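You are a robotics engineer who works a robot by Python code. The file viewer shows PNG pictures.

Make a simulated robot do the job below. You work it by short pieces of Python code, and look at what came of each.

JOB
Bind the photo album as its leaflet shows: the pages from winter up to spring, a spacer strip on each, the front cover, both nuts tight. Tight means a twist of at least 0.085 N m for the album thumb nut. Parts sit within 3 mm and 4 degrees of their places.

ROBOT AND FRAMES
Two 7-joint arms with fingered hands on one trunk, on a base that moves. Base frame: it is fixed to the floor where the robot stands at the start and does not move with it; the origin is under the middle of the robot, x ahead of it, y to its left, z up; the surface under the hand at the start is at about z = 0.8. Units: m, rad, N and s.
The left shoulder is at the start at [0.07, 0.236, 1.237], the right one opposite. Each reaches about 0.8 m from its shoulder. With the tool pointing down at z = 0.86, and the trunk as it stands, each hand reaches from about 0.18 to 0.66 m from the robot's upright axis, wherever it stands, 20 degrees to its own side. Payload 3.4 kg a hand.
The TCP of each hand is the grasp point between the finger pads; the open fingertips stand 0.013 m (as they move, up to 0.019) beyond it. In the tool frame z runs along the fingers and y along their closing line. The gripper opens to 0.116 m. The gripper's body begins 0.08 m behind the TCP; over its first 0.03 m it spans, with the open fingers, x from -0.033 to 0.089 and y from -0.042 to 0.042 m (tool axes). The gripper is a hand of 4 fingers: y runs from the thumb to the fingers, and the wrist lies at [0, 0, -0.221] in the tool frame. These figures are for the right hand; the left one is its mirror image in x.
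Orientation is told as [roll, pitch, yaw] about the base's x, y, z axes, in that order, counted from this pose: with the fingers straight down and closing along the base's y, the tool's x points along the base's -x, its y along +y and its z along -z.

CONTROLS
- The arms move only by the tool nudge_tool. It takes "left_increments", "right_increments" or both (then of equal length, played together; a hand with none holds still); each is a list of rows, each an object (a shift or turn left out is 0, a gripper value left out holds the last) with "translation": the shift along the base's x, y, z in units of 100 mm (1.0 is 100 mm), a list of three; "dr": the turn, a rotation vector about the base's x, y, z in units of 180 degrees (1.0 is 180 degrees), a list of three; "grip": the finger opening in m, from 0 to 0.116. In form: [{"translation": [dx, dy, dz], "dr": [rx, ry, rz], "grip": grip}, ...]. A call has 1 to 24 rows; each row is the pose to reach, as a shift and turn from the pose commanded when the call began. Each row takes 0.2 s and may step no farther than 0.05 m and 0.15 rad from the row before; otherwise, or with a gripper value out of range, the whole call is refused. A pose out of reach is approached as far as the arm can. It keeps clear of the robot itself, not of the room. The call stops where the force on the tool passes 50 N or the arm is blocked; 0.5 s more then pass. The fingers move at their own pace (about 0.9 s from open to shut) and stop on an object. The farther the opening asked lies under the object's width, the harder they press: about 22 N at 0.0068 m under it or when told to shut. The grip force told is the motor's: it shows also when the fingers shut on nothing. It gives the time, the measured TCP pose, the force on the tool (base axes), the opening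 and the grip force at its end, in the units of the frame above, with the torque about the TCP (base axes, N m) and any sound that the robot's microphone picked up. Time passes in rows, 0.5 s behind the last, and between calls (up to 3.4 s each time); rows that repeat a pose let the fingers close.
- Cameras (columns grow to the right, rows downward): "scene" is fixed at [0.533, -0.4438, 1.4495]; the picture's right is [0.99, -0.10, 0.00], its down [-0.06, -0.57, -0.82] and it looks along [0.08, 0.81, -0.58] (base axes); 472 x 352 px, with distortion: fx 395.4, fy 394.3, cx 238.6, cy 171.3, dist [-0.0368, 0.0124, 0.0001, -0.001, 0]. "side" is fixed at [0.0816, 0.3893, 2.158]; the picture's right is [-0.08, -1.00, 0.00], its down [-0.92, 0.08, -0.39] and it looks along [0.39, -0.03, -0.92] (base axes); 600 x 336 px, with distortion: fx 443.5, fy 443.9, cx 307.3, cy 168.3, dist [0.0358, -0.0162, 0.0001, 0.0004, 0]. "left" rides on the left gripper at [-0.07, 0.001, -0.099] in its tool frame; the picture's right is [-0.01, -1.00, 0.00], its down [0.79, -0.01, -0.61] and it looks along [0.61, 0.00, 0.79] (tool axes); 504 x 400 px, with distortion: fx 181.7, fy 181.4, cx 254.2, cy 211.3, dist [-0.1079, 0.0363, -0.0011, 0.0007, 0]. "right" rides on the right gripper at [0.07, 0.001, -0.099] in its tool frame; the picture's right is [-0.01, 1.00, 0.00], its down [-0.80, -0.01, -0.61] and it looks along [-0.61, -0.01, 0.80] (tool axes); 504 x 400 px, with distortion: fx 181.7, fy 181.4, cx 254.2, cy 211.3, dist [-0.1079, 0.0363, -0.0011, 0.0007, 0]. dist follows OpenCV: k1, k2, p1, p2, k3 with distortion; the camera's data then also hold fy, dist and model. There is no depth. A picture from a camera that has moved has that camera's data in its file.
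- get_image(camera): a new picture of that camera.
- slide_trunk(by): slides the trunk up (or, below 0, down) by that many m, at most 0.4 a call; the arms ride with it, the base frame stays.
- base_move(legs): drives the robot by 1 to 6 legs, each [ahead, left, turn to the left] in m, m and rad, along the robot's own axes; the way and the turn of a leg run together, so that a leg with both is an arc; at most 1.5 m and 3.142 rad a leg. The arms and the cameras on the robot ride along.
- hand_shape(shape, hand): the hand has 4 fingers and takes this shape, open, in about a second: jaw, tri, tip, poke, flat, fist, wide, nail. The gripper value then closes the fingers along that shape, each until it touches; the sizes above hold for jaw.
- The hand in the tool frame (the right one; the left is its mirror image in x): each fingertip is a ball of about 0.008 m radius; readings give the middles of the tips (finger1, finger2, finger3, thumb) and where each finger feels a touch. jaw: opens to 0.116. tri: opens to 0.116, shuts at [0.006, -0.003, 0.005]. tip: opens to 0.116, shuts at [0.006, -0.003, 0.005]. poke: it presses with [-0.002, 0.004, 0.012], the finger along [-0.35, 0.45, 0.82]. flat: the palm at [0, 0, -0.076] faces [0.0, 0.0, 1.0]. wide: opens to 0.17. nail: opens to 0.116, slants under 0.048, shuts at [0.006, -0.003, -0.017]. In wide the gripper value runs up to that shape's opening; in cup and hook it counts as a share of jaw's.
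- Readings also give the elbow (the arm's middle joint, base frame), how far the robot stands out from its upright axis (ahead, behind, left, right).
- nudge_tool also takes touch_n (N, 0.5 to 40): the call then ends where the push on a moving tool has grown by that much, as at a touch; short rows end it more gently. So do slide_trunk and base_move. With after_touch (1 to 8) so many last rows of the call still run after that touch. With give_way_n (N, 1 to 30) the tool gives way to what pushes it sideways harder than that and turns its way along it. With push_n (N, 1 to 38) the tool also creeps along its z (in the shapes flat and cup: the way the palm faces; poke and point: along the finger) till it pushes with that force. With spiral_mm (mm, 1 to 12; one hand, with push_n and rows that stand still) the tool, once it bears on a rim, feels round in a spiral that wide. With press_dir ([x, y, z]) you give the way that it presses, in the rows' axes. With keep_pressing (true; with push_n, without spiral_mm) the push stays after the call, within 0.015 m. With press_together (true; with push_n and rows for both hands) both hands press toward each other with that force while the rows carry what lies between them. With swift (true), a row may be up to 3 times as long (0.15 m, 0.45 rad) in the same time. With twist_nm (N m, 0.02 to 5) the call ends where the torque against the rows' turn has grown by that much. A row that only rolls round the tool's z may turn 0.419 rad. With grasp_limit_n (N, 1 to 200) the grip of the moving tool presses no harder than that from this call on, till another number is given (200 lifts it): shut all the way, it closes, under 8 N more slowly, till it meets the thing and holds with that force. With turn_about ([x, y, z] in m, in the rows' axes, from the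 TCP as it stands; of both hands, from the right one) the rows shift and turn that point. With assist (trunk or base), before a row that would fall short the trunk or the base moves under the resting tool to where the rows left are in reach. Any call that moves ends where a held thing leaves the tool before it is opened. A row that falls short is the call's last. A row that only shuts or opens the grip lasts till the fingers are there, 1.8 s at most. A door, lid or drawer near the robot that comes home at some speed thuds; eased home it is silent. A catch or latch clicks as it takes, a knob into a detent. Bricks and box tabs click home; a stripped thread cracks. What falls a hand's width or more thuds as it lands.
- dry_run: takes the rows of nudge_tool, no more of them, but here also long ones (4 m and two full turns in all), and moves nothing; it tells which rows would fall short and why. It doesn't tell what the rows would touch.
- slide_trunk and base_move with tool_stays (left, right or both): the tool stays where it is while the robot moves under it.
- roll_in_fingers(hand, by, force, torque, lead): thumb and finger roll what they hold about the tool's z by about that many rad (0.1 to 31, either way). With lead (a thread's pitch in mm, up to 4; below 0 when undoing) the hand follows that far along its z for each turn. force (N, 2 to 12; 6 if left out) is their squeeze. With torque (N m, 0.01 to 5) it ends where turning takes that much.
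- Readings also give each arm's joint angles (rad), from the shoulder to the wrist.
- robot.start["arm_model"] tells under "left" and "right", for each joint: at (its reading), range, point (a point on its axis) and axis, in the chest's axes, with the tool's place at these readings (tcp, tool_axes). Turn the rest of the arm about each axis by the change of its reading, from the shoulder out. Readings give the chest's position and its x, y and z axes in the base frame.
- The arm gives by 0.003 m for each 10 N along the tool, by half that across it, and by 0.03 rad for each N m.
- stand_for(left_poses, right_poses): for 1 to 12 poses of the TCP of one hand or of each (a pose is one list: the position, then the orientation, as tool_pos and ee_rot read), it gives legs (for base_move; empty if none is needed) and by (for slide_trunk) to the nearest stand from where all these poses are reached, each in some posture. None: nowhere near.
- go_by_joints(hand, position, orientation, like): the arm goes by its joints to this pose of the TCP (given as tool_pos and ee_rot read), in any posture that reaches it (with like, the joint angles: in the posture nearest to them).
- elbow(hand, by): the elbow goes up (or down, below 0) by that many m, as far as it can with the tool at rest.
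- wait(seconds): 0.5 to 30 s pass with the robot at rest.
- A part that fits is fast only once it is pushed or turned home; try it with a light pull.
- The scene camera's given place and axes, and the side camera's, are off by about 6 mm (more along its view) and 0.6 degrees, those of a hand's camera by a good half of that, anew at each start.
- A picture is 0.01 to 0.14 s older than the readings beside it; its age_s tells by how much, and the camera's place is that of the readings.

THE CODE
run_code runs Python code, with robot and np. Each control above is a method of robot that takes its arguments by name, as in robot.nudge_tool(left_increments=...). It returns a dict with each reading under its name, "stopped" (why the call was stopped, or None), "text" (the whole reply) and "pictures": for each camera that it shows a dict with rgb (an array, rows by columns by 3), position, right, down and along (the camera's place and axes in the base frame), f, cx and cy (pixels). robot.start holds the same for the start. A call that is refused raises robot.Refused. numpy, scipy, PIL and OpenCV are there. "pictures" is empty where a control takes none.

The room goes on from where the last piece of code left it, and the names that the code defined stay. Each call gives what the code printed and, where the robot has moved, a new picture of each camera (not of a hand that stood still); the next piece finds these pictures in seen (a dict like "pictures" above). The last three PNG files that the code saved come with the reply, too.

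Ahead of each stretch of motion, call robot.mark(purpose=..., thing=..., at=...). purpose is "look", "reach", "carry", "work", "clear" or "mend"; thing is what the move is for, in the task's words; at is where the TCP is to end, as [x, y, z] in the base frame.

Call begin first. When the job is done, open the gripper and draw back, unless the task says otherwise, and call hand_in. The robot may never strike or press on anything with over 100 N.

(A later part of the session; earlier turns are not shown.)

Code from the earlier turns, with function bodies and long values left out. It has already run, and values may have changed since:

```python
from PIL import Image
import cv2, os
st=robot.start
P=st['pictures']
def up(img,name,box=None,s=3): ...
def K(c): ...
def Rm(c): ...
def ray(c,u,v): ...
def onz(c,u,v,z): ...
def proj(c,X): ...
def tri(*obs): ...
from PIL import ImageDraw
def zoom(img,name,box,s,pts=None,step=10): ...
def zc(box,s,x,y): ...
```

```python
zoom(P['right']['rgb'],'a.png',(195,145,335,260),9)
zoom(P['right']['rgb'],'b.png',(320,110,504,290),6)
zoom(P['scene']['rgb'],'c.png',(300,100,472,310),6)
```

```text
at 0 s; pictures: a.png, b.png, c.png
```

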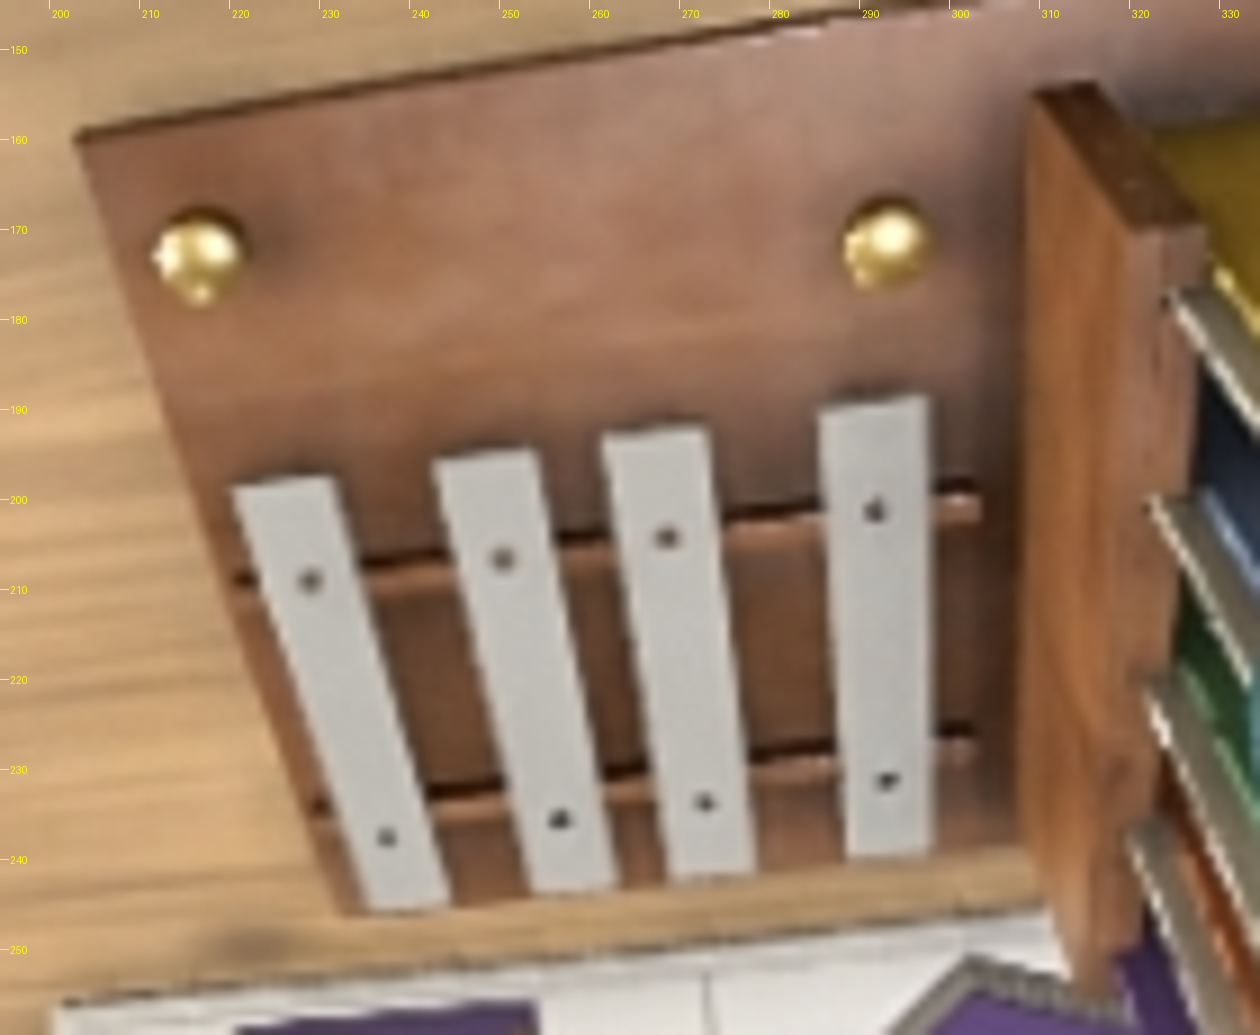

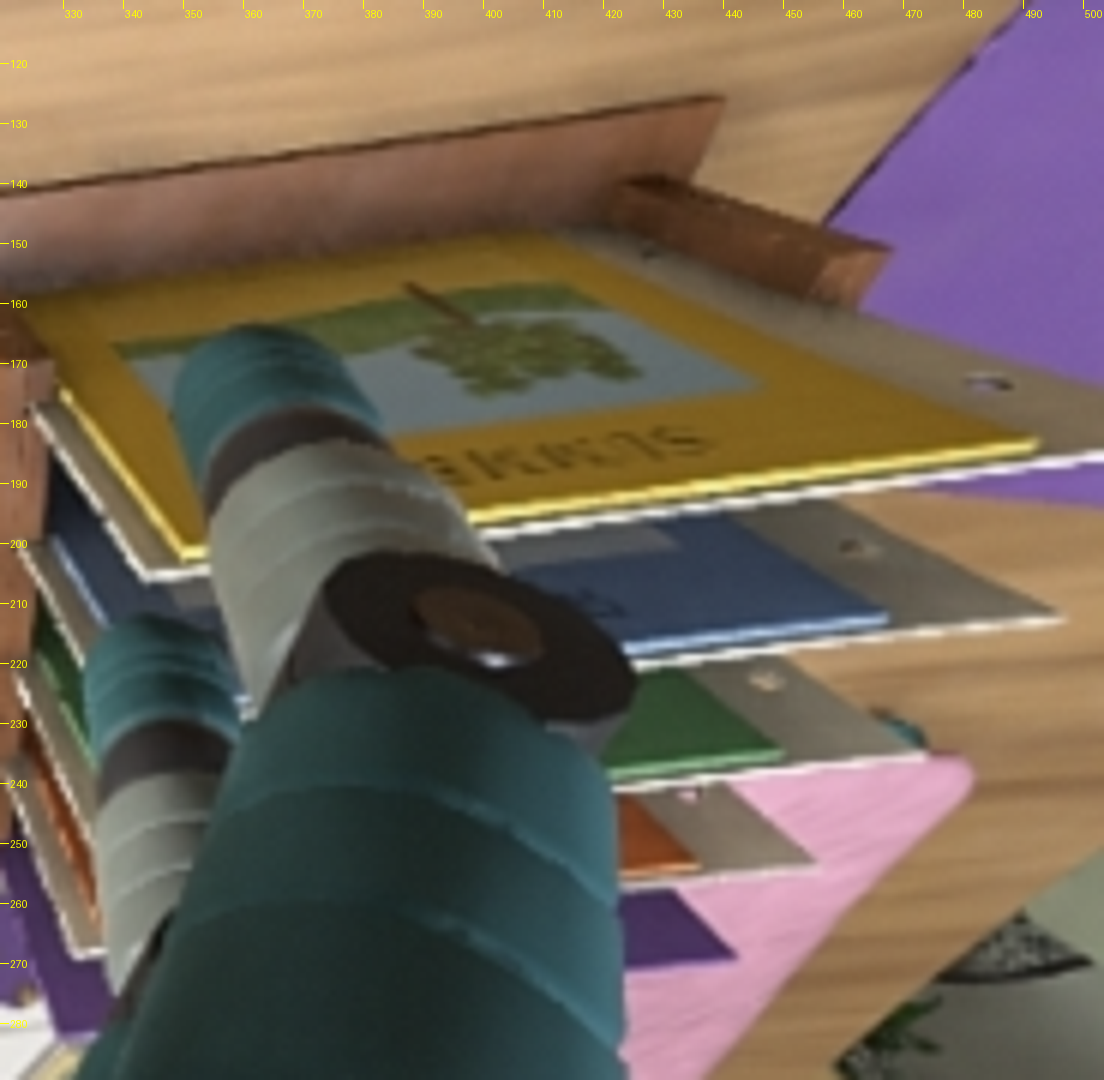

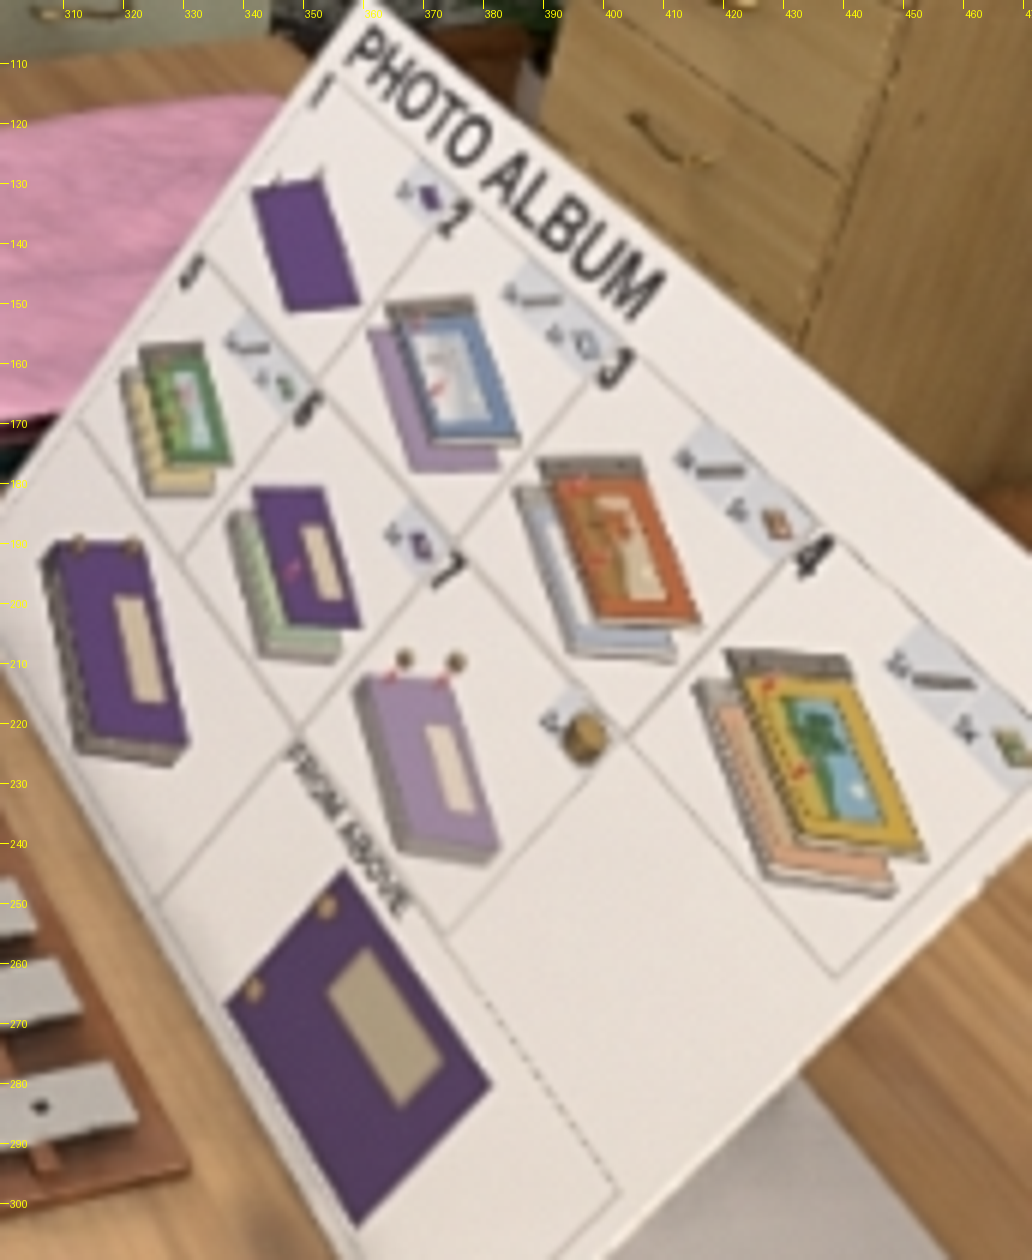

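```python
S,D,Rr,L=P['scene'],P['side'],P['right'],P['left']
bD1=((185,175),13);bD2=((265,120),8);bS1=((190,220),8);bS2=((170,115),9);bR1=((195,145),9);bR2=((320,110),6);bL1=((90,0),8);bL2=((245,0),5)
def o(c,b,x,y): return (c,)+zc(b[0],b[1],x,y)
pts={
's1n':[o(S,bS1,439,190),o(D,bD2,759,444),o(Rr,bR1,876,511)],
's1f':[o(S,bS1,746,135),o(D,bD2,700,248),o(Rr,bR1,887,781)],
's2n':[o(S,bS1,488,323),o(D,bD2,877,418),o(Rr,bR1,668,538)],
's2f':[o(S,bS1,810,262),o(D,bD2,814,223),o(Rr,bR1,705,802)],
's3n':[o(S,bS1,532,438),o(D,bD2,969,397),o(Rr,bR1,503,559)],
's3f':[o(S,bS1,865,373),o(D,bD2,906,205),o(Rr,bR1,560,820)],
's4n':[o(S,bS1,587,587),o(D,bD2,1082,374),o(Rr,bR1,311,581)],
's4f':[o(S,bS1,934,516),o(D,bD2,1016,181),o(Rr,bR1,387,837)],
'nut1':[o(S,bS1,198,232),o(D,bD2,792,596),o(Rr,bR1,886,243)],
'nut2':[o(S,bS1,236,685),o(Rr,bR1,200,255)],
'trayNR':[o(S,bS1,143,812),o(Rr,bR1,76,138)],
'trayFR':[o(S,bS1,1133,592),o(D,bD2,1040,92),o(Rr,bR1,340,915)],
'trayNL':[o(D,bD2,160,866),o(Rr,bR2,724,98),o(L,bL2,88,420)],
'yTR':[o(S,bS2,286,632),o(D,bD2,742,532),o(Rr,bR2,146,577)],
'yTL':[o(S,bS2,163,226),o(L,bL2,175,267)],
'bTR':[o(S,bS2,480,605),o(D,bD2,703,420)],
'bTL':[o(S,bS2,318,181),o(Rr,bR2,1064,619)],
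'gTR':[o(S,bS2,668,582),o(D,bD2,675,310)],
'gTL':[o(S,bS2,476,164),o(Rr,bR2,926,756)],
'oTR':[o(S,bS2,851,558),o(D,bD2,645,203),o(Rr,bR2,78,955)],
'oTL':[o(S,bS2,630,146),o(D,bD2,100,317),o(Rr,bR2,818,862)],
'cTR':[o(S,bS2,1032,537),o(D,bD2,608,98)],
'cTL':[o(S,bS2,785,135),o(D,bD2,74,215),o(Rr,bR2,739,958)],
'oHole':[o(D,bD2,135,347),o(Rr,bR2,690,795)],
'postFbase':[o(S,bS2,424,200),o(D,bD1,265,302)],
'postFtop':[o(S,bS2,424,130),o(D,bD1,247,263)],
'postNbase':[o(L,bL1,310,533),o(D,bD1,208,660)],
'postNtop':[o(L,bL1,228,518),o(D,bD1,192,620)],
'bcNL':[o(L,bL1,291,670),o(D,bD1,148,783)],
'bcFL':[o(S,bS2,512,188),o(D,bD1,236,193)],
'bcNR':[o(L,bL1,1108,788),o(S,bS2,60,510)],
}
for k,v in pts.items(): print(k,tri(*v))
for z in (0.8,0.803):
  print([onz(*o(L,bL1,*p),z).round(4) for p in [(291,670),(1108,788),(1160,10),(310,533)]])
  print([onz(*o(D,bD1,*p),z).round(4) for p in [(148,783),(236,193),(208,660),(265,302),(680,805),(790,222)]])
print('table', [onz(D,u,v,0.8).round(3) for u,v in [(174,277),(149,73),(445,17),(524,203)]])
print('leaflet', [onz(S,u,v,0.8).round(3) for u,v in [(291,195),(373,337),(461,314)]], tri((S,360,99),(D,290.5,59)))
```

```text
s1n (array([0.6126, 0.1745, 0.8198]), [0.0036, 0.0013, 0.0025])
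s1f (array([0.7016, 0.1877, 0.8198]), [0.0044, 0.0019, 0.0029])
s2n (array([0.6201, 0.125 , 0.8196]), [0.0038, 0.0013, 0.0026])
s2f (array([0.7096, 0.1386, 0.819 ]), [0.0043, 0.0018, 0.0028])
s3n (array([0.6264, 0.0856, 0.8191]), [0.0037, 0.0014, 0.0023])
s3f (array([0.7155, 0.0988, 0.819 ]), [0.0042, 0.0011, 0.0031])
s4n (array([0.6329, 0.038 , 0.8193]), [0.0032, 0.0012, 0.0021])
s4f (array([0.7222, 0.0509, 0.8192]), [0.004, 0.0016, 0.0025])
nut1 (array([0.5462, 0.1696, 0.8155]), [0.004, 0.0029, 0.0021])
nut2 (array([0.5461, 0.0207, 0.8157]), [0.0024, 0.0024])
trayNR (array([ 0.5226, -0.005 ,  0.8061]), [0.0022, 0.0022])
trayFR (array([0.7689, 0.0318, 0.8073]), [0.0038, 0.0017, 0.0025])
trayNL (array([0.4589, 0.4272, 0.8145]), [0.0018, 0.0017, 0.0021])
yTR (array([0.5241, 0.208 , 0.9619]), [0.0011, 0.0002, 0.0012])
yTL (array([0.4948, 0.4102, 0.9511]), [0.0, 0.0])
bTR (array([0.5691, 0.2159, 0.9592]), [0.0006, 0.0006])
bTL (array([0.5379, 0.4217, 0.9602]), [0.0034, 0.0034])
gTR (array([0.6136, 0.2208, 0.9591]), [0.0008, 0.0008])
gTL (array([0.5822, 0.4282, 0.9598]), [0.0038, 0.0038])
oTR (array([0.6577, 0.2276, 0.9608]), [0.0029, 0.0008, 0.0029])
oTL (array([0.6269, 0.434 , 0.9596]), [0.0037, 0.0021, 0.0034])
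cTR (array([0.704 , 0.2352, 0.9558]), [0.002, 0.002])
cTL (array([0.6716, 0.4411, 0.9584]), [0.0052, 0.0008, 0.005])
oHole (array([0.6267, 0.4221, 0.9356]), [0.0001, 0.0001])
postFbase (array([0.5806, 0.6782, 0.8016]), [0.0035, 0.0035])
postFtop (array([0.5808, 0.6765, 0.8311]), [0.0028, 0.0028])
postNbase (array([0.4931, 0.6918, 0.7966]), [0.0022, 0.0022])
postNtop (array([0.4931, 0.6882, 0.8324]), [0.0014, 0.0014])
bcNL (array([0.4645, 0.7061, 0.7984]), [0.0009, 0.0009])
bcFL (array([0.6121, 0.6864, 0.7995]), [0.0024, 0.0024])
bcNR (array([0.442 , 0.4956, 0.7993]), [0.0088, 0.0088])
[array([0.4638, 0.7045, 0.8   ]), array([0.4332, 0.4952, 0.8   ]), array([0.5753, 0.4749, 0.8   ]), array([0.4912, 0.6882, 0.8   ])]
[array([0.4647, 0.7063, 0.8   ]), array([0.6145, 0.6869, 0.8   ]), array([0.494 , 0.6924, 0.8   ]), array([0.5849, 0.6794, 0.8   ]), array([0.4484, 0.5794, 0.8   ]), array([0.5951, 0.5489, 0.8   ])]
[array([0.4638, 0.7026, 0.803 ]), array([0.4335, 0.4949, 0.803 ]), array([0.5746, 0.4746, 0.803 ]), array([0.491 , 0.6864, 0.803 ])]
[array([0.4639, 0.7056, 0.803 ]), array([0.6133, 0.6862, 0.803 ]), array([0.4931, 0.6917, 0.803 ]), array([0.5838, 0.6788, 0.803 ]), array([0.4476, 0.5789, 0.803 ]), array([0.5939, 0.5486, 0.803 ])]
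table [array([0.34 , 0.769, 0.8  ]), array([1.085, 0.885, 0.8  ]), array([ 1.249, -0.243,  0.8  ]), array([ 0.482, -0.339,  0.8  ])]
leaflet [array([0.754, 0.352, 0.8  ]), array([ 0.815, -0.067,  0.8  ]), array([ 1.001, -0.04 ,  0.8  ])] (array([0.9049, 0.3709, 1.0612]), [0.0026, 0.0026])
at 0 s; pictures: none, as the robot has not moved
```

```python
zoom(D['rgb'],'a.png',(150,170,600,336),3,step=20)
zoom(Rr['rgb'],'b.png',(0,0,504,200),2.6,step=20)
zoom(L['rgb'],'c.png',(0,90,504,340),2.6,step=20)
print('base',[onz(L,u,v,0.2).round(3) for u,v in [(297,133),(362,138),(368,160),(289,195)]])
print('shirt',tri((S,259,130),(D,204,157)),tri((S,289,174),(D,283,140)))
```

```text
base [array([0.221, 0.204, 0.2  ]), array([ 0.208, -0.173,  0.2  ]), array([ 0.079, -0.258,  0.2  ]), array([-0.181,  0.201,  0.2  ])]
shirt (array([0.719 , 0.679 , 0.8178]), [0.0026, 0.0026]) (array([0.7603, 0.4145, 0.8236]), [0.0001, 0.0001])
at 0 s; pictures: a.png, b.png, c.png
```

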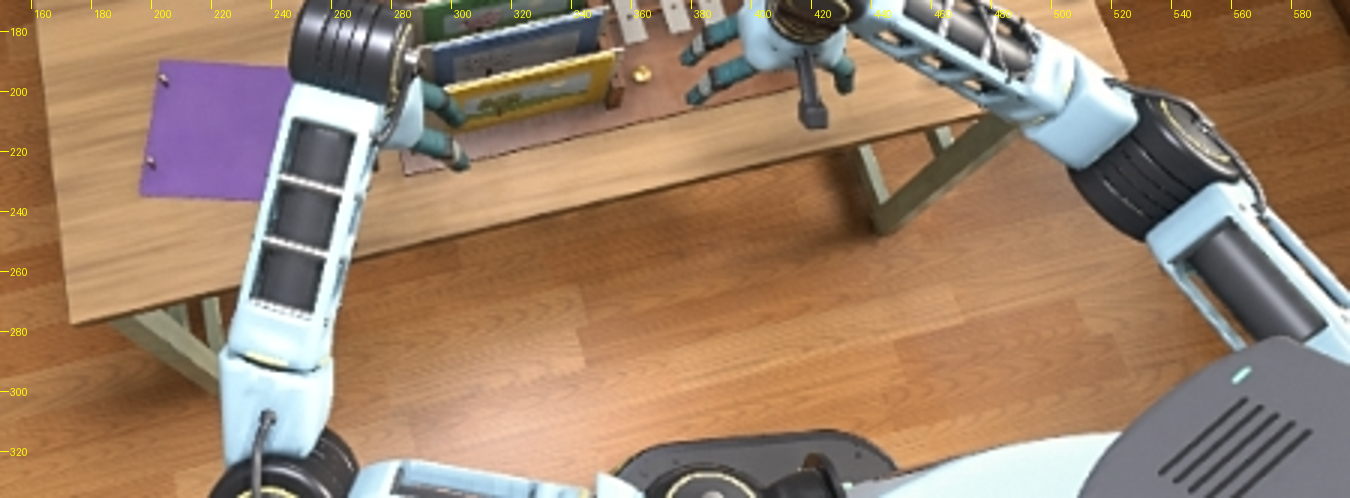

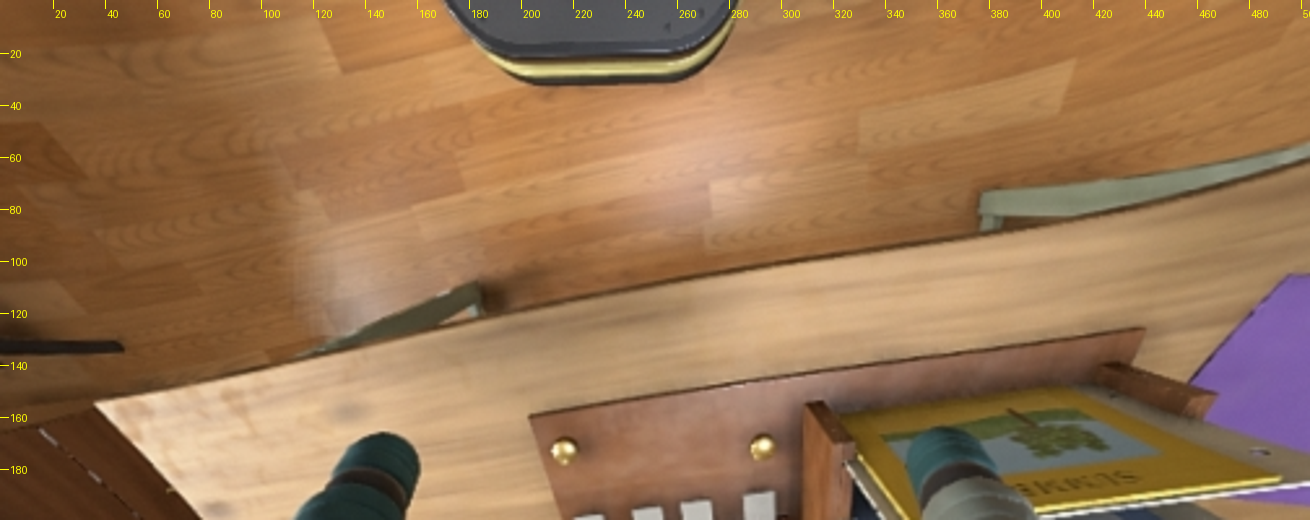

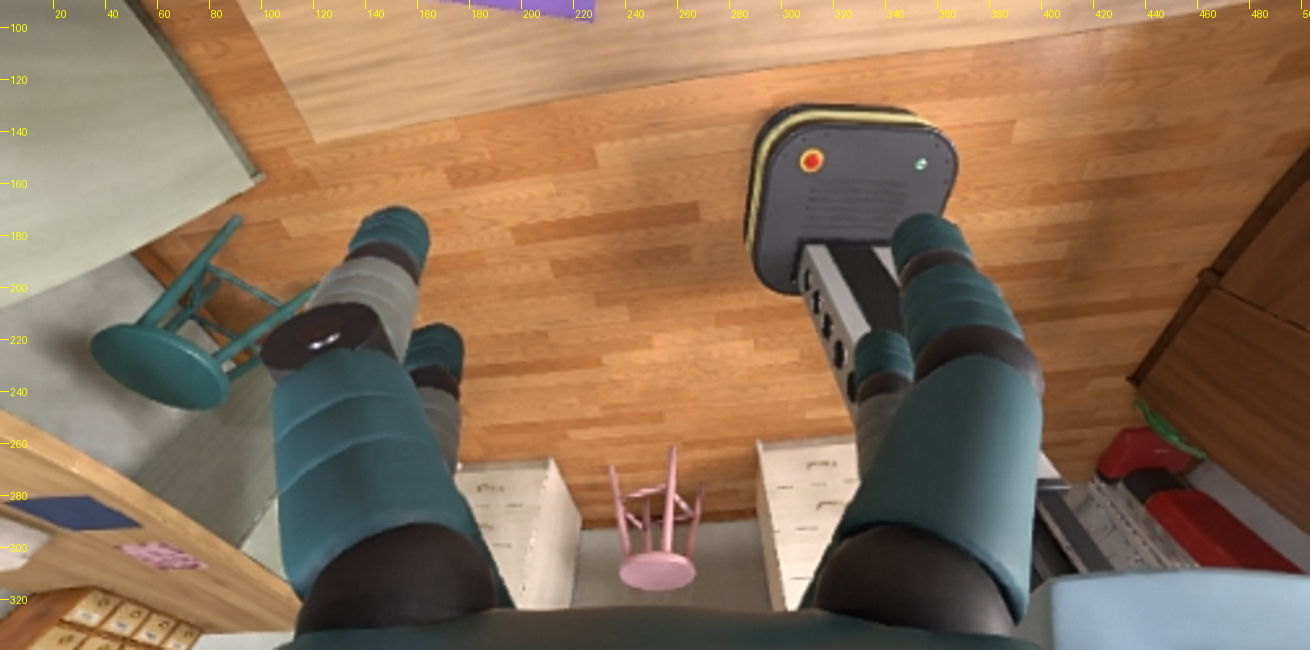

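```python
print('feet',[onz(Rr,u,v,0).round(3) for u,v in [(377,73),(377,82),(184,108)]],onz(D,443,247,0).round(3), onz(L,101,157,0).round(3))
from scipy.spatial.transform import Rotation as Ro
from scipy.optimize import least_squares
AM=st['arm_model']
R0=np.diag([-1.,1,-1])
def rpy2R(r): return Ro.from_euler('xyz',r).as_matrix()@R0
def R2rpy(R): return Ro.from_matrix(R@R0.T).as_euler('xyz')
def rot(a,t):
    a=np.asarray(a,float); a=a/np.linalg.norm(a)
    Kx=np.array([[0,-a[2],a[1]],[a[2],0,-a[0]],[-a[1],a[0],0]])
    return np.eye(3)+np.sin(t)*Kx+(1-np.cos(t))*Kx@Kx
AMn={h:{k:np.array(v,float) for k,v in AM[h].items()} for h in AM}
def fk(h,q):
    m=AMn[h];R=np.eye(3);t=np.zeros(3);pts=[]
    for i in range(7):
        pts.append(R@m['point'][i]+t)
        Ri=rot(m['axis'][i],q[i]-m['at'][i]); ti=m['point'][i]-Ri@m['point'][i]
        t=R@ti+t;R=R@Ri
    return R@m['tcp']+t,R@m['tool_axes'].T,np.array(pts)
def rv(R): return Ro.from_matrix(R).as_rotvec()
def ik(h,p,R,base,q0=None,n=12,seed=0,wq=0.002):
    # base=(x,y,heading,chestz)
    Rb=rot([0,0,1],base[2]);pc=Rb.T@(np.array(p)-[base[0],base[1],base[3]]);Rc=Rb.T@R
    m=AMn[h];lo,hi=m['range'].T;mid=(lo+hi)/2;half=(hi-lo)/2
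    rng=np.random.default_rng(seed);out=[]
    def f(q):
        pp,RR,_=fk(h,q)
        return np.r_[pp-pc,0.3*rv(RR@Rc.T),wq*((q-mid)/half)**3]
    starts=[np.clip(q0,lo+1e-3,hi-1e-3)] if q0 is not None else [mid+half*rng.uniform(-.8,.8,7) for _ in range(n)]
    for s in starts:
        r=least_squares(f,s,bounds=(lo,hi),max_nfev=60)
        e=np.linalg.norm(r.fun[:6])
        el=Rb@fk(h,r.x)[2][3]+[base[0],base[1],base[3]]
        out.append((round(e,4),r.x.round(2),el.round(2),round(float(np.min(half-np.abs(r.x-mid))),2)))
    out.sort(key=lambda a:(a[0]>0.002,-a[3]))
    return out
for h in ('left','right'):
    pts_=fk(h,AMn[h]['at'])[2]; print(h,np.linalg.norm(pts_[3]-pts_[1]),np.linalg.norm(pts_[5]-pts_[3]))
    for q in ([0,0,0,0.035,0,0,0],[0,0,0,1.57,0,0,0]):
        print(fk(h,np.array(q))[0].round(3),fk(h,np.array(q))[1].round(2).tolist(),fk(h,np.array(q))[2][[3,5]].round(3).tolist())
```

```text
feet [array([0.358, 0.74 , 0.   ]), array([0.397, 0.756, 0.   ]), array([ 0.522, -0.307,  0.   ])] [ 0.528 -0.315  0.   ] [0.017 1.567 0.   ]
left 0.27505679413532036 0.30490942917528807
[ 0.087  0.235 -0.799] [[0.0, 1.0, 0.04], [1.0, -0.0, 0.0], [0.0, 0.04, -1.0]] [[0.096, 0.234, -0.273], [0.079, 0.235, -0.577]]
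[ 0.621  0.234 -0.301] [[0.0, -0.0, 1.0], [1.0, -0.0, -0.0], [0.0, 1.0, 0.0]] [[0.096, 0.234, -0.273], [0.4, 0.234, -0.301]]
right 0.2749753807161652 0.3047901901308505
[ 0.087 -0.237 -0.799] [[-0.0, 1.0, 0.04], [1.0, 0.0, 0.0], [0.0, 0.04, -1.0]] [[0.096, -0.238, -0.274], [0.079, -0.237, -0.578]]
[ 0.621 -0.238 -0.301] [[-0.0, -0.0, 1.0], [1.0, -0.0, 0.0], [0.0, 1.0, 0.0]] [[0.096, -0.238, -0.274], [0.4, -0.238, -0.302]]
at 0 s; pictures: none, as the robot has not moved
```

```python
d2r=np.pi/180
ex,ey,ez=np.eye(3)
Rt=rot(ez,8.4*d2r);xt,yt=Rt[:,0],Rt[:,1]
Rb0=rot(ez,-7.5*d2r)
# page frame: columns U,H,N ; origin between the holes
Rrack=np.c_[ez,yt,-xt]
TL={'yellow':np.array([0.4935,0.415]),'blue':np.array([0.538,0.4215]),'green':np.array([0.5825,0.428]),'orange':np.array([0.627,0.4345]),'cover':np.array([0.6715,0.441])}
def rackO(n): return np.r_[TL[n],0.957]-0.075*ez-0.012*yt
def gA(psi,h=-0.075,dep=0.022):
    z=-np.array([np.cos(psi),np.sin(psi),0]);y=np.array([0,0,-1.]);return np.array([0.075-dep,h,0]),np.c_[np.cross(y,z),y,z]
def gB(phi,u=-0.075+0.024,h=-0.165):
    z=np.array([np.cos(phi),np.sin(phi),0]);y=np.array([0,0,1.]);return np.array([u,h,0]),np.c_[np.cross(y,z),y,z]
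def at(O,R,g): return O+R@g[0],R@g[1]
postC=np.array([0.538,0.684,0.832])
def keyposes(psi,phi,th1):
    A=gA(psi);B=gB(phi);k=[]
    k.append(('A blue','left')+at(rackO('blue'),Rrack,A))
    k.append(('A cover','left')+at(rackO('cover'),Rrack,A))
    k.append(('A cover up','left')+at(rackO('cover')+0.08*ez,Rrack,A))
    k.append(('A yellow up','left')+at(rackO('yellow')+0.12*ez+0.08*yt,Rrack,A))
    Rh=rot(ey,th1)@np.c_[ez,ey,-ex];Oh=np.array([0.49,0.67,1.02])
    k.append(('A hand','left')+at(Oh,Rh,A));k.append(('B hand','right')+at(Oh,Rh,B))
    Rp=Rb0@rot(ex,-10*d2r)
    k.append(('B place','right')+at(postC,Rp,B))
    k.append(('look','left',np.array([0.53,0.755,0.85]),rpy2R([0,0,-85*d2r])))
    k.append(('strip4','right',np.array([0.678,0.044,0.82]),rpy2R([0,0,8.4*d2r])))
    k.append(('strip1','right',np.array([0.657,0.181,0.82]),rpy2R([0,0,8.4*d2r])))
    k.append(('strip over','right',np.array([0.53,0.33,1.0]),rpy2R([0,0,0])))
    k.append(('strip put','right',np.array([0.538,0.684,0.815]),rpy2R([0,0,-7.5*d2r])))
    k.append(('nut far','right',np.array([0.582,0.678,0.83]),rpy2R([0,0,30*d2r])))
    return k
for base in [(0.13,0.46,0,1.19),(0.15,0.46,0.12,1.17)]:
    print(base)
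    for nm,h,p,R in keyposes(35*d2r,35*d2r,50*d2r):
        r=ik(h,p,R,base,n=6)
        print(' ',nm,p.round(3),r[0])
```

```text
(0.13, 0.46, 0, 1.19)
  A blue [0.551 0.335 0.935] (np.float64(0.0), array([ 1.35,  0.33, -1.56,  1.75, -1.78,  0.93, -1.58]), array([0.46, 0.76, 1.13]), 0.74)
  A cover [0.684 0.355 0.935] (np.float64(0.0), array([ 1.34,  0.16, -1.45,  1.12, -1.49,  1.01, -2.15]), array([0.47, 0.71, 1.13]), 0.56)
  A cover up [0.684 0.355 1.015] (np.float64(0.0), array([ 1.5 ,  0.18, -1.44,  1.16, -1.39,  1.11, -2.08]), array([0.47, 0.71, 1.18]), 0.58)
  A yellow up [0.495 0.408 1.055] (np.float64(0.0), array([ 1.6 ,  0.64, -1.45,  2.16, -1.53,  1.07, -1.46]), array([0.43, 0.83, 1.2 ]), 0.36)
  A hand [0.531 0.595 1.054] (np.float64(0.0), array([ 1.53,  0.82, -1.57,  1.43, -0.59,  1.74, -2.17]), array([0.4 , 0.87, 1.18]), 0.27)
  B hand [0.451 0.505 0.987] (np.float64(0.0), array([ 0.08,  0.58, -1.3 ,  1.94,  0.85,  0.89, -1.18]), array([0.23, 0.1 , 0.95]), 0.57)
  B place [0.466 0.53  0.861] (np.float64(0.0), array([-0.15,  0.38, -1.19,  1.92,  1.65,  0.75, -1.75]), array([0.17, 0.15, 0.93]), 0.59)
  look [0.53  0.755 0.85 ] (np.float64(0.0), array([ 1.06,  1.24, -1.38,  2.01,  1.3 , -1.37,  0.87]), array([0.3 , 0.94, 1.14]), 0.51)
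  strip4 [0.678 0.044 0.82 ] (np.float64(0.0), array([ 1.25,  0.87, -1.53,  1.  , -1.64,  1.29,  1.56]), array([0.39, 0.03, 1.13]), 0.72)
  strip1 [0.657 0.181 0.82 ] (np.float64(0.0), array([ 1.27,  0.8 , -1.59,  1.36, -1.73,  1.3 ,  2.  ]), array([0.4 , 0.04, 1.13]), 0.71)
  strip over [0.53 0.33 1.  ] (np.float64(0.0), array([ 1.94,  0.75, -1.87,  2.04, -1.35,  1.42,  2.8 ]), array([0.4 , 0.06, 1.26]), 0.2)
  strip put [0.538 0.684 0.815] (np.float64(0.0408), array([ 1.13, -0.4 , -1.57,  0.87,  1.15, -1.37, -0.14]), array([0.42, 0.35, 1.09]), 0.0)
  nut far [0.582 0.678 0.83 ] (np.float64(0.0486), array([ 1.21, -0.4 , -1.57,  0.78, -1.91,  1.35,  2.25]), array([0.42, 0.35, 1.11]), 0.0)
(0.15, 0.46, 0.12, 1.17)
  A blue [0.551 0.335 0.935] (np.float64(0.0), array([ 1.41,  0.19, -1.58,  1.71, -1.72,  0.94, -1.59]), array([0.45, 0.76, 1.13]), 0.59)
  A cover [0.684 0.355 0.935] (np.float64(0.0), array([ 1.39,  0.  , -1.48,  1.05, -1.44,  1.04, -2.17]), array([0.46, 0.71, 1.12]), 0.41)
  A cover up [0.684 0.355 1.015] (np.float64(0.0), array([ 1.56,  0.01, -1.46,  1.07, -1.33,  1.13, -2.11]), array([0.46, 0.71, 1.17]), 0.41)
  A yellow up [0.495 0.408 1.055] (np.float64(0.0), array([ 1.68,  0.49, -1.45,  2.1 , -1.45,  1.06, -1.48]), array([0.43, 0.83, 1.2 ]), 0.42)
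  A hand [0.531 0.595 1.054] (np.float64(0.0), array([ 1.59,  0.66, -1.6 ,  1.38, -0.55,  1.75, -2.15]), array([0.4 , 0.87, 1.17]), 0.25)
  B hand [0.451 0.505 0.987] (np.float64(0.0), array([-0.04,  0.67, -1.25,  2.09,  0.88,  0.94, -1.33]), array([0.26, 0.08, 0.94]), 0.42)
  B place [0.466 0.53  0.861] (np.float64(0.0), array([-0.22,  0.45, -1.21,  2.05,  1.63,  0.9 , -1.78]), array([0.21, 0.13, 0.92]), 0.46)
  look [0.53  0.755 0.85 ] (np.float64(0.0), array([ 1.24,  1.11, -1.52,  2.  ,  1.34, -1.41,  0.88]), array([0.3 , 0.95, 1.13]), 0.51)
  strip4 [0.678 0.044 0.82 ] (np.float64(0.0001), array([ 1.3 ,  1.21, -1.62,  1.33, -1.6 ,  1.26,  1.67]), array([0.39, 0.  , 1.14]), 0.75)
  strip1 [0.657 0.181 0.82 ] (np.float64(0.0), array([ 1.2 ,  1.1 , -1.5 ,  1.65, -1.76,  1.33,  2.1 ]), array([0.41, 0.02, 1.12]), 0.67)
  strip over [0.53 0.33 1.  ] (np.float64(0.0), array([-0.63,  2.37,  0.75,  2.23, -1.08,  1.17,  2.78]), array([0.41, 0.07, 1.33]), 0.19)
  strip put [0.538 0.684 0.815] (np.float64(0.0038), array([ 1.2 , -0.4 , -1.57,  0.83,  1.22, -1.44, -0.07]), array([0.45, 0.39, 1.08]), 0.0)
  nut far [0.582 0.678 0.83 ] (np.float64(0.0095), array([ 1.27, -0.4 , -1.57,  0.71, -1.84,  1.42,  2.3 ]), array([0.46, 0.39, 1.1 ]), 0.0)
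at 0 s; pictures: none, as the robot has not moved
```

```python
import time
print('corner',onz(Rr,36,153,0.8).round(3),onz(L,120,144,0.8).round(3))
print('base outline',[onz(Rr,u,v,0.08).round(3) for u,v in [(205,31),(230,32),(260,31),(272,24),(281,8),(190,22),(178,10)]])
def legclear(b):
    Rb=rot(ez,b[2]);best=9
    for leg in [(0.365,0.715),(0.36,0.76)]:
        p=np.abs((Rb.T@np.array([leg[0]-b[0],leg[1]-b[1],0]))[:2])-[0.263-0.12,0.26-0.12]
        best=min(best,np.linalg.norm(np.maximum(p,0))-0.12)
    return best
A=gA(45*d2r,h=-0.06)
kp=[('left',)+at(rackO('cover'),Rrack,A)+([1.39,0.,-1.48,1.05,-1.44,1.04,-2.17],),
('right',np.array([0.678,0.044,0.82]),rpy2R([0,0,8.4*d2r]),[1.3,1.21,-1.62,1.33,1.5,-1.26,-1.5]),
('right',np.array([0.538,0.684,0.815]),rpy2R([0,0,-7.5*d2r]),[1.2,-0.4,-1.57,0.83,1.22,-1.44,-0.07]),
('right',np.array([0.582,0.678,0.83]),rpy2R([0,0,0]),[1.2,-0.4,-1.57,0.83,1.22,-1.44,-0.07])]
t=time.time();res=[]
for hd in (0,0.15,0.3,0.45):
  for y in (0.42,0.47,0.52,0.57):
    x=0.25
    while legclear((x,y,hd))<0.03: x-=0.005
    for cz in (1.1,1.18):
        b=(round(x,3),y,hd,cz)
        r=[ik(h,p,R,b,q0=np.array(q))[0] for h,p,R,q in kp]
        print(b,[(float(a[0]),a[3],float(a[1][3])) for a in r])
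print(time.time()-t)
```

```text
corner [ 0.504 -0.352  0.8  ] [0.341 0.77  0.8  ]
base outline [array([ 0.21 , -0.119,  0.08 ]), array([ 0.215, -0.01 ,  0.08 ]), array([0.213, 0.122, 0.08 ]), array([0.192, 0.173, 0.08 ]), array([0.146, 0.208, 0.08 ]), array([ 0.181, -0.179,  0.08 ]), array([ 0.148, -0.221,  0.08 ])]
(0.25, 0.42, 0, 1.1) [(0.0, 0.53, 1.98), (0.0, 0.54, 1.86), (0.0519, 0.0, 1.29), (0.048, 0.0, 1.18)]
(0.25, 0.42, 0, 1.18) [(0.0, 0.58, 1.93), (0.0, 0.69, 1.77), (0.0523, 0.0, 1.2), (0.0503, 0.0, 1.11)]
(0.11, 0.47, 0, 1.1) [(0.0, 0.64, 1.16), (0.0, 0.52, 0.96), (0.031, 0.0, 0.89), (0.0406, 0.0, 0.77)]
(0.11, 0.47, 0, 1.18) [(0.0, 0.62, 1.1), (0.0, 0.64, 0.81), (0.0381, 0.0, 0.83), (0.0476, 0.0, 0.73)]
(0.08, 0.52, 0, 1.1) [(0.0, 0.35, 0.71), (0.0039, 0.17, 0.21), (0.005, 0.0, 0.74), (0.0195, 0.0, 0.62)]
(0.08, 0.52, 0, 1.18) [(0.0001, 0.3, 0.61), (0.0148, 0.17, 0.2), (0.0137, 0.0, 0.68), (0.0275, 0.0, 0.58)]
(0.07, 0.57, 0, 1.1) [(0.01, 0.02, 0.21), (0.0288, 0.17, 0.2), (0.0, 0.2, 0.97), (0.0001, 0.08, 0.63)]
(0.07, 0.57, 0, 1.18) [(0.0158, 0.02, 0.2), (0.0394, 0.16, 0.2), (0.0, 0.14, 0.81), (0.0029, 0.0, 0.46)]
(0.175, 0.42, 0.15, 1.1) [(0.0, 0.7, 1.43), (0.0, 0.55, 1.66), (0.0177, 0.0, 0.96), (0.0197, 0.0, 0.84)]
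(0.175, 0.42, 0.15, 1.18) [(0.0, 0.68, 1.38), (0.0, 0.71, 1.56), (0.024, 0.0, 0.89), (0.0262, 0.0, 0.78)]
(0.12, 0.47, 0.15, 1.1) [(0.0, 0.38, 0.94), (0.0, 0.54, 1.25), (0.0, 0.08, 0.89), (0.0001, 0.01, 0.64)]
(0.12, 0.47, 0.15, 1.18) [(0.0, 0.35, 0.86), (0.0, 0.68, 1.14), (0.0001, 0.02, 0.72), (0.0071, 0.0, 0.57)]
(0.095, 0.52, 0.15, 1.1) [(0.0032, 0.0, 0.32), (0.0, 0.52, 0.89), (0.0, 0.28, 1.1), (0.0, 0.24, 0.89)]
(0.095, 0.52, 0.15, 1.18) [(0.0088, 0.0, 0.3), (0.0, 0.65, 0.73), (0.0, 0.24, 0.97), (0.0, 0.18, 0.74)]
(0.09, 0.57, 0.15, 1.1) [(0.0285, 0.0, 0.45), (0.0, 0.44, 0.48), (0.0, 0.48, 1.33), (0.0, 0.45, 1.15)]
(0.09, 0.57, 0.15, 1.18) [(0.0341, 0.0, 0.44), (0.0066, 0.17, 0.21), (0.0, 0.45, 1.22), (0.0, 0.41, 1.04)]
(0.175, 0.42, 0.3, 1.1) [(0.0, 0.45, 1.2), (0.0, 0.74, 1.78), (0.0, 0.14, 1.05), (0.0, 0.15, 0.92)]
(0.175, 0.42, 0.3, 1.18) [(0.0, 0.43, 1.15), (0.0, 0.83, 1.68), (0.0, 0.1, 0.91), (0.0, 0.1, 0.79)]
(0.135, 0.47, 0.3, 1.1) [(0.0001, 0.12, 0.7), (0.0, 0.6, 1.47), (0.0, 0.35, 1.23), (0.0, 0.35, 1.09)]
(0.135, 0.47, 0.3, 1.18) [(0.0001, 0.08, 0.6), (0.0, 0.78, 1.37), (0.0, 0.32, 1.11), (0.0, 0.31, 0.98)]
(0.115, 0.52, 0.3, 1.1) [(0.0244, 0.0, 0.58), (0.0, 0.57, 1.2), (0.0, 0.54, 1.42), (0.0, 0.54, 1.28)]
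(0.115, 0.52, 0.3, 1.18) [(0.0296, 0.0, 0.56), (0.0, 0.73, 1.08), (0.0, 0.51, 1.31), (0.0, 0.51, 1.18)]
(0.1, 0.57, 0.3, 1.1) [(0.0602, 0.0, 0.68), (0.0, 0.54, 0.86), (0.0, 0.58, 1.58), (0.0, 0.56, 1.44)]
(0.1, 0.57, 0.3, 1.18) [(0.0655, 0.0, 0.66), (0.0, 0.65, 0.68), (0.0, 0.63, 1.48), (0.0, 0.61, 1.35)]
(0.19, 0.42, 0.45, 1.1) [(0.0, 0.24, 1.05), (0.0, 0.55, 1.91), (0.0, 0.37, 1.33), (0.0, 0.42, 1.25)]
(0.19, 0.42, 0.45, 1.18) [(0.0, 0.22, 0.99), (0.0, 0.68, 1.82), (0.0, 0.35, 1.22), (0.0, 0.39, 1.15)]
(0.155, 0.47, 0.45, 1.1) [(0.0122, 0.0, 0.71), (0.0, 0.64, 1.64), (0.0, 0.58, 1.51), (0.0, 0.56, 1.42)]
(0.155, 0.47, 0.45, 1.18) [(0.0168, 0.0, 0.68), (0.0, 0.77, 1.55), (0.0, 0.55, 1.4), (0.0, 0.59, 1.32)]
(0.13, 0.52, 0.45, 1.1) [(0.054, 0.0, 0.8), (0.0, 0.74, 1.36), (0.0, 0.59, 1.67), (0.0, 0.57, 1.56)]
(0.13, 0.52, 0.45, 1.18) [(0.0586, 0.0, 0.77), (0.0, 0.87, 1.26), (0.0, 0.63, 1.57), (0.0, 0.62, 1.47)]
(0.105, 0.57, 0.45, 1.1) [(0.0985, 0.0, 0.87), (0.0, 0.69, 0.99), (0.0, 0.58, 1.78), (0.0, 0.56, 1.66)]
(0.105, 0.57, 0.45, 1.18) [(0.1032, 0.0, 0.84), (0.0, 0.79, 0.85), (0.0, 0.63, 1.68), (0.0, 0.62, 1.58)]
14.033125638961792
at 0 s; pictures: none, as the robot has not moved
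```

```python
def pose(r,h): return np.array(r[h+'_tool_pos'],float),rpy2R(r[h+'_ee_rot'])
BASE=(0.175,0.44,0.33)
def emu(p,R,dz=0):
    Rb=rot(ez,BASE[2]); return Rb.T@(p-[BASE[0],BASE[1],0])+[0.004,-0.001,dz],Rb.T@R
def row(p0,R0_,p,R,g=None):
    d={'translation':((p-p0)*10).tolist(),'dr':(rv(R@R0_.T)/np.pi).tolist()}
    if g is not None: d['grip']=float(g)
    return d
psi,phi,th1=45*d2r,45*d2r,50*d2r
A=gA(psi,h=-0.07,dep=0.028);B=gB(phi,u=-0.075+0.025,h=-0.198+0.025)
Rh=rot(ez,0.15)@rot(ey,th1)@np.c_[ez,ey,-ex];Oh=np.array([0.49,0.68,1.02])
Rp=Rb0@rot(ex,-10*d2r)
look=(np.array([0.53,0.755,0.86]),rpy2R([0,0,-85*d2r]))
Lseq=[at(rackO('blue')+0.08*ez,Rrack,A),at(rackO('blue'),Rrack,A),at(rackO('blue')+0.1*ez,Rrack,A),at(Oh,Rh,A),look,at(rackO('cover')+0.08*ez,Rrack,A),at(rackO('cover'),Rrack,A),at(rackO('cover')+0.1*ez,Rrack,A),at(Oh,Rh,A)]
Bh=at(Oh,Rh,B)
Rseq=[(Bh[0]-0.07*Bh[1][:,2],Bh[1]),Bh,at(postC,Rp,B),(np.array([0.42,0.45,0.95]),at(postC,Rp,B)[1]),(np.array([0.55,0.2,1.02]),rpy2R([0,0,0.15])),(np.array([0.678,0.044,0.82]),rpy2R([0,0,0.15])),(np.array([0.6,0.15,1.0]),rpy2R([0,0,0.1])),(np.array([0.54,0.55,1.0]),rpy2R([0,0,-0.1])),(np.array([0.538,0.684,0.815]),rpy2R([0,0,-0.13])),(Bh[0]-0.07*Bh[1][:,2],Bh[1])]
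for cz in (1.237,1.17):
  print(cz)
  for h,seq in (('left',Lseq),('right',Rseq)):
    for p,R in seq: 
        r=ik(h,p,R,BASE+(cz,),n=5)[0]; print(' ',h,p.round(3),r)
p0,R0_=pose(st,'right')
r=robot.dry_run(right_increments=[row(p0,R0_,*emu(p,R,0.06)) for p,R in Rseq[:6]]);print(r['text'])
```

```text
1.237
  left [0.55  0.34  1.009] (np.float64(0.0), array([ 1.3 ,  0.14, -1.55,  1.74, -1.68,  0.82, -1.78]), array([0.41, 0.78, 1.17]), 0.54)
  left [0.55  0.34  0.929] (np.float64(0.0), array([ 1.21,  0.12, -1.7 ,  1.64,  1.42, -0.66,  1.27]), array([0.4 , 0.77, 1.14]), 0.52)
  left [0.55  0.34  1.029] (np.float64(0.0), array([ 1.35,  0.14, -1.54,  1.76, -1.64,  0.83, -1.76]), array([0.41, 0.78, 1.18]), 0.54)
  left [0.536 0.616 1.05 ] (np.float64(0.0), array([ 1.32,  0.6 , -1.46,  1.34, -0.67,  1.62, -2.22]), array([0.34, 0.88, 1.18]), 0.39)
  left [0.53  0.755 0.86 ] (np.float64(0.0), array([ 1.15,  0.83, -1.55,  1.79,  1.23, -1.36,  0.76]), array([0.28, 0.92, 1.16]), 0.65)
  left [0.683 0.36  1.009] (np.float64(0.0), array([ 1.31, -0.11, -1.43,  1.03, -1.35,  0.97, -2.37]), array([0.43, 0.71, 1.17]), 0.29)
  left [0.683 0.36  0.929] (np.float64(0.009), array([ 1.73, -0.4 , -2.57,  0.95,  0.48,  0.61,  3.  ]), array([0.44, 0.65, 1.25]), 0.0)
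  left [0.683 0.36  1.029] (np.float64(0.0), array([ 1.35, -0.1 , -1.43,  1.05, -1.32,  0.98, -2.34]), array([0.43, 0.71, 1.18]), 0.3)
  left [0.536 0.616 1.05 ] (np.float64(0.0), array([ 1.32,  0.6 , -1.46,  1.34, -0.67,  1.62, -2.22]), array([0.34, 0.88, 1.18]), 0.39)
  right [0.448 0.449 0.956] (np.float64(0.0), array([-0.21,  0.9 , -1.18,  1.89,  0.63,  1.17, -1.  ]), array([0.35, 0.04, 1.05]), 0.62)
  right [0.478 0.503 0.988] (np.float64(0.0), array([-0.08,  0.82, -1.19,  1.97,  0.74,  0.99, -1.07]), array([0.37, 0.06, 1.03]), 0.55)
  right [0.466 0.522 0.862] (np.float64(0.0), array([-0.26,  0.56, -1.21,  1.91,  1.47,  0.95, -1.46]), array([0.3, 0.1, 1. ]), 0.6)
  right [0.42 0.45 0.95] (np.float64(0.0), array([-0.35,  0.89, -1.38,  2.33,  1.44,  1.15, -1.58]), array([0.32, 0.03, 1.05]), 0.18)
  right [0.55 0.2  1.02] (np.float64(0.0), array([ 0.57,  2.05, -0.69,  2.5 , -1.37,  1.22,  2.36]), array([ 0.36, -0.02,  1.34]), 0.01)
  right [0.678 0.044 0.82 ] (np.float64(0.0), array([ 0.33,  1.53, -0.91,  1.54, -1.6 ,  0.99,  1.76]), array([ 0.43, -0.01,  1.21]), 0.97)
  right [0.6  0.15 1.  ] (np.float64(0.0), array([ 0.68,  1.95, -0.88,  2.27, -1.45,  1.26,  2.21]), array([ 0.37, -0.02,  1.31]), 0.25)
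  right [0.54 0.55 1.  ] (np.float64(0.0), array([ 2.47, -0.11, -2.47,  1.88, -0.5 ,  0.71,  3.  ]), array([0.48, 0.34, 1.43]), 0.0)
  right [0.538 0.684 0.815] (np.float64(0.0), array([ 1.06, -0.21, -1.57,  0.96,  1.09, -1.37,  0.1 ]), array([0.5 , 0.39, 1.11]), 0.19)
  right [0.448 0.449 0.956] (np.float64(0.0), array([-0.21,  0.9 , -1.18,  1.89,  0.63,  1.17, -1.  ]), array([0.35, 0.04, 1.05]), 0.62)
1.17
  left [0.55  0.34  1.009] (np.float64(0.0), array([ 1.47,  0.14, -1.5 ,  1.77, -1.54,  0.86, -1.73]), array([0.42, 0.78, 1.15]), 0.54)
  left [0.55  0.34  0.929] (np.float64(0.0), array([ 1.27,  0.14, -1.56,  1.73, -1.71,  0.81, -1.8 ]), array([0.41, 0.78, 1.09]), 0.54)
  left [0.55  0.34  1.029] (np.float64(0.0), array([ 1.52,  0.13, -1.49,  1.77, -1.49,  0.88, -1.73]), array([0.42, 0.78, 1.16]), 0.54)
  left [0.536 0.616 1.05 ] (np.float64(0.0), array([ 1.46,  0.62, -1.47,  1.39, -0.56,  1.65, -2.12]), array([0.34, 0.89, 1.15]), 0.36)
  left [0.53  0.755 0.86 ] (np.float64(0.1212), array([ 1.95,  0.55, -2.57,  1.43, -0.68,  0.95,  3.  ]), array([0.34, 0.88, 1.24]), 0.0)
  left [0.683 0.36  1.009] (np.float64(0.0), array([ 1.45, -0.1 , -1.42,  1.07, -1.26,  1.02, -2.29]), array([0.43, 0.72, 1.14]), 0.3)
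  left [0.683 0.36  0.929] (np.float64(0.0), array([ 1.28, -0.12, -1.43,  1.02, -1.36,  0.96, -2.39]), array([0.43, 0.71, 1.1 ]), 0.29)
  left [0.683 0.36  1.029] (np.float64(0.0), array([ 1.5 , -0.1 , -1.41,  1.07, -1.23,  1.04, -2.27]), array([0.44, 0.72, 1.16]), 0.3)
  left [0.536 0.616 1.05 ] (np.float64(0.0), array([ 1.46,  0.62, -1.47,  1.39, -0.56,  1.65, -2.12]), array([0.34, 0.89, 1.15]), 0.36)
  right [0.448 0.449 0.956] (np.float64(0.0), array([-0.17,  1.07, -1.22,  2.18,  0.75,  1.09, -1.14]), array([0.37, 0.02, 1.01]), 0.33)
  right [0.478 0.503 0.988] (np.float64(0.0), array([-0.08,  0.93, -1.15,  2.23,  0.88,  0.87, -1.21]), array([0.38, 0.04, 0.99]), 0.28)
  right [0.466 0.522 0.862] (np.float64(0.0), array([-0.26,  0.63, -1.23,  2.17,  1.62,  0.98, -1.7 ]), array([0.31, 0.09, 0.94]), 0.34)
  right [0.42 0.45 0.95] (np.float64(0.011), array([-0.37,  0.9 , -1.43,  2.51,  1.44,  1.18, -1.75]), array([0.32, 0.03, 0.99]), 0.0)
  right [0.55 0.2  1.02] (np.float64(0.0), array([ 0.66,  2.12, -0.52,  2.46, -1.13,  1.38,  2.29]), array([ 0.34, -0.01,  1.29]), 0.05)
  right [0.678 0.044 0.82 ] (np.float64(0.0), array([ 0.06,  1.74, -0.61,  1.67, -1.44,  1.01,  1.76]), array([ 0.42, -0.01,  1.2 ]), 0.83)
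  right [0.6  0.15 1.  ] (np.float64(0.0), array([ 0.62,  2.07, -0.64,  2.25, -1.23,  1.36,  2.14]), array([ 0.35, -0.02,  1.28]), 0.26)
  right [0.54 0.55 1.  ] (np.float64(0.0), array([ 2.57,  0.01, -2.38,  1.87, -0.5 ,  0.91,  3.  ]), array([0.47, 0.31, 1.39]), 0.0)
  right [0.538 0.684 0.815] (np.float64(0.0), array([ 1.26, -0.15, -1.63,  1.13,  1.29, -1.43,  0.2 ]), array([0.53, 0.38, 1.09]), 0.25)
  right [0.448 0.449 0.956] (np.float64(0.0), array([-0.17,  1.07, -1.22,  2.18,  0.75,  1.09, -1.14]), array([0.37, 0.02, 1.01]), 0.33)
right hand would fall short: row 1, 2, 3, 4, 5, 6 (row 1: joint 4 at its end (1 is at the shoulder); short by 0.149 m and 1.152 rad; another posture of the arm reaches the last pose; with assist the robot looks for a place from which the rows are in reach)
right fingertips at the last pose, as now bent (base frame): [[0.344, -0.471, 0.876], [0.381, -0.478, 0.876], [0.357, -0.608, 0.876], [0.32, -0.601, 0.876]]
at 0 s; pictures: scene, side
```

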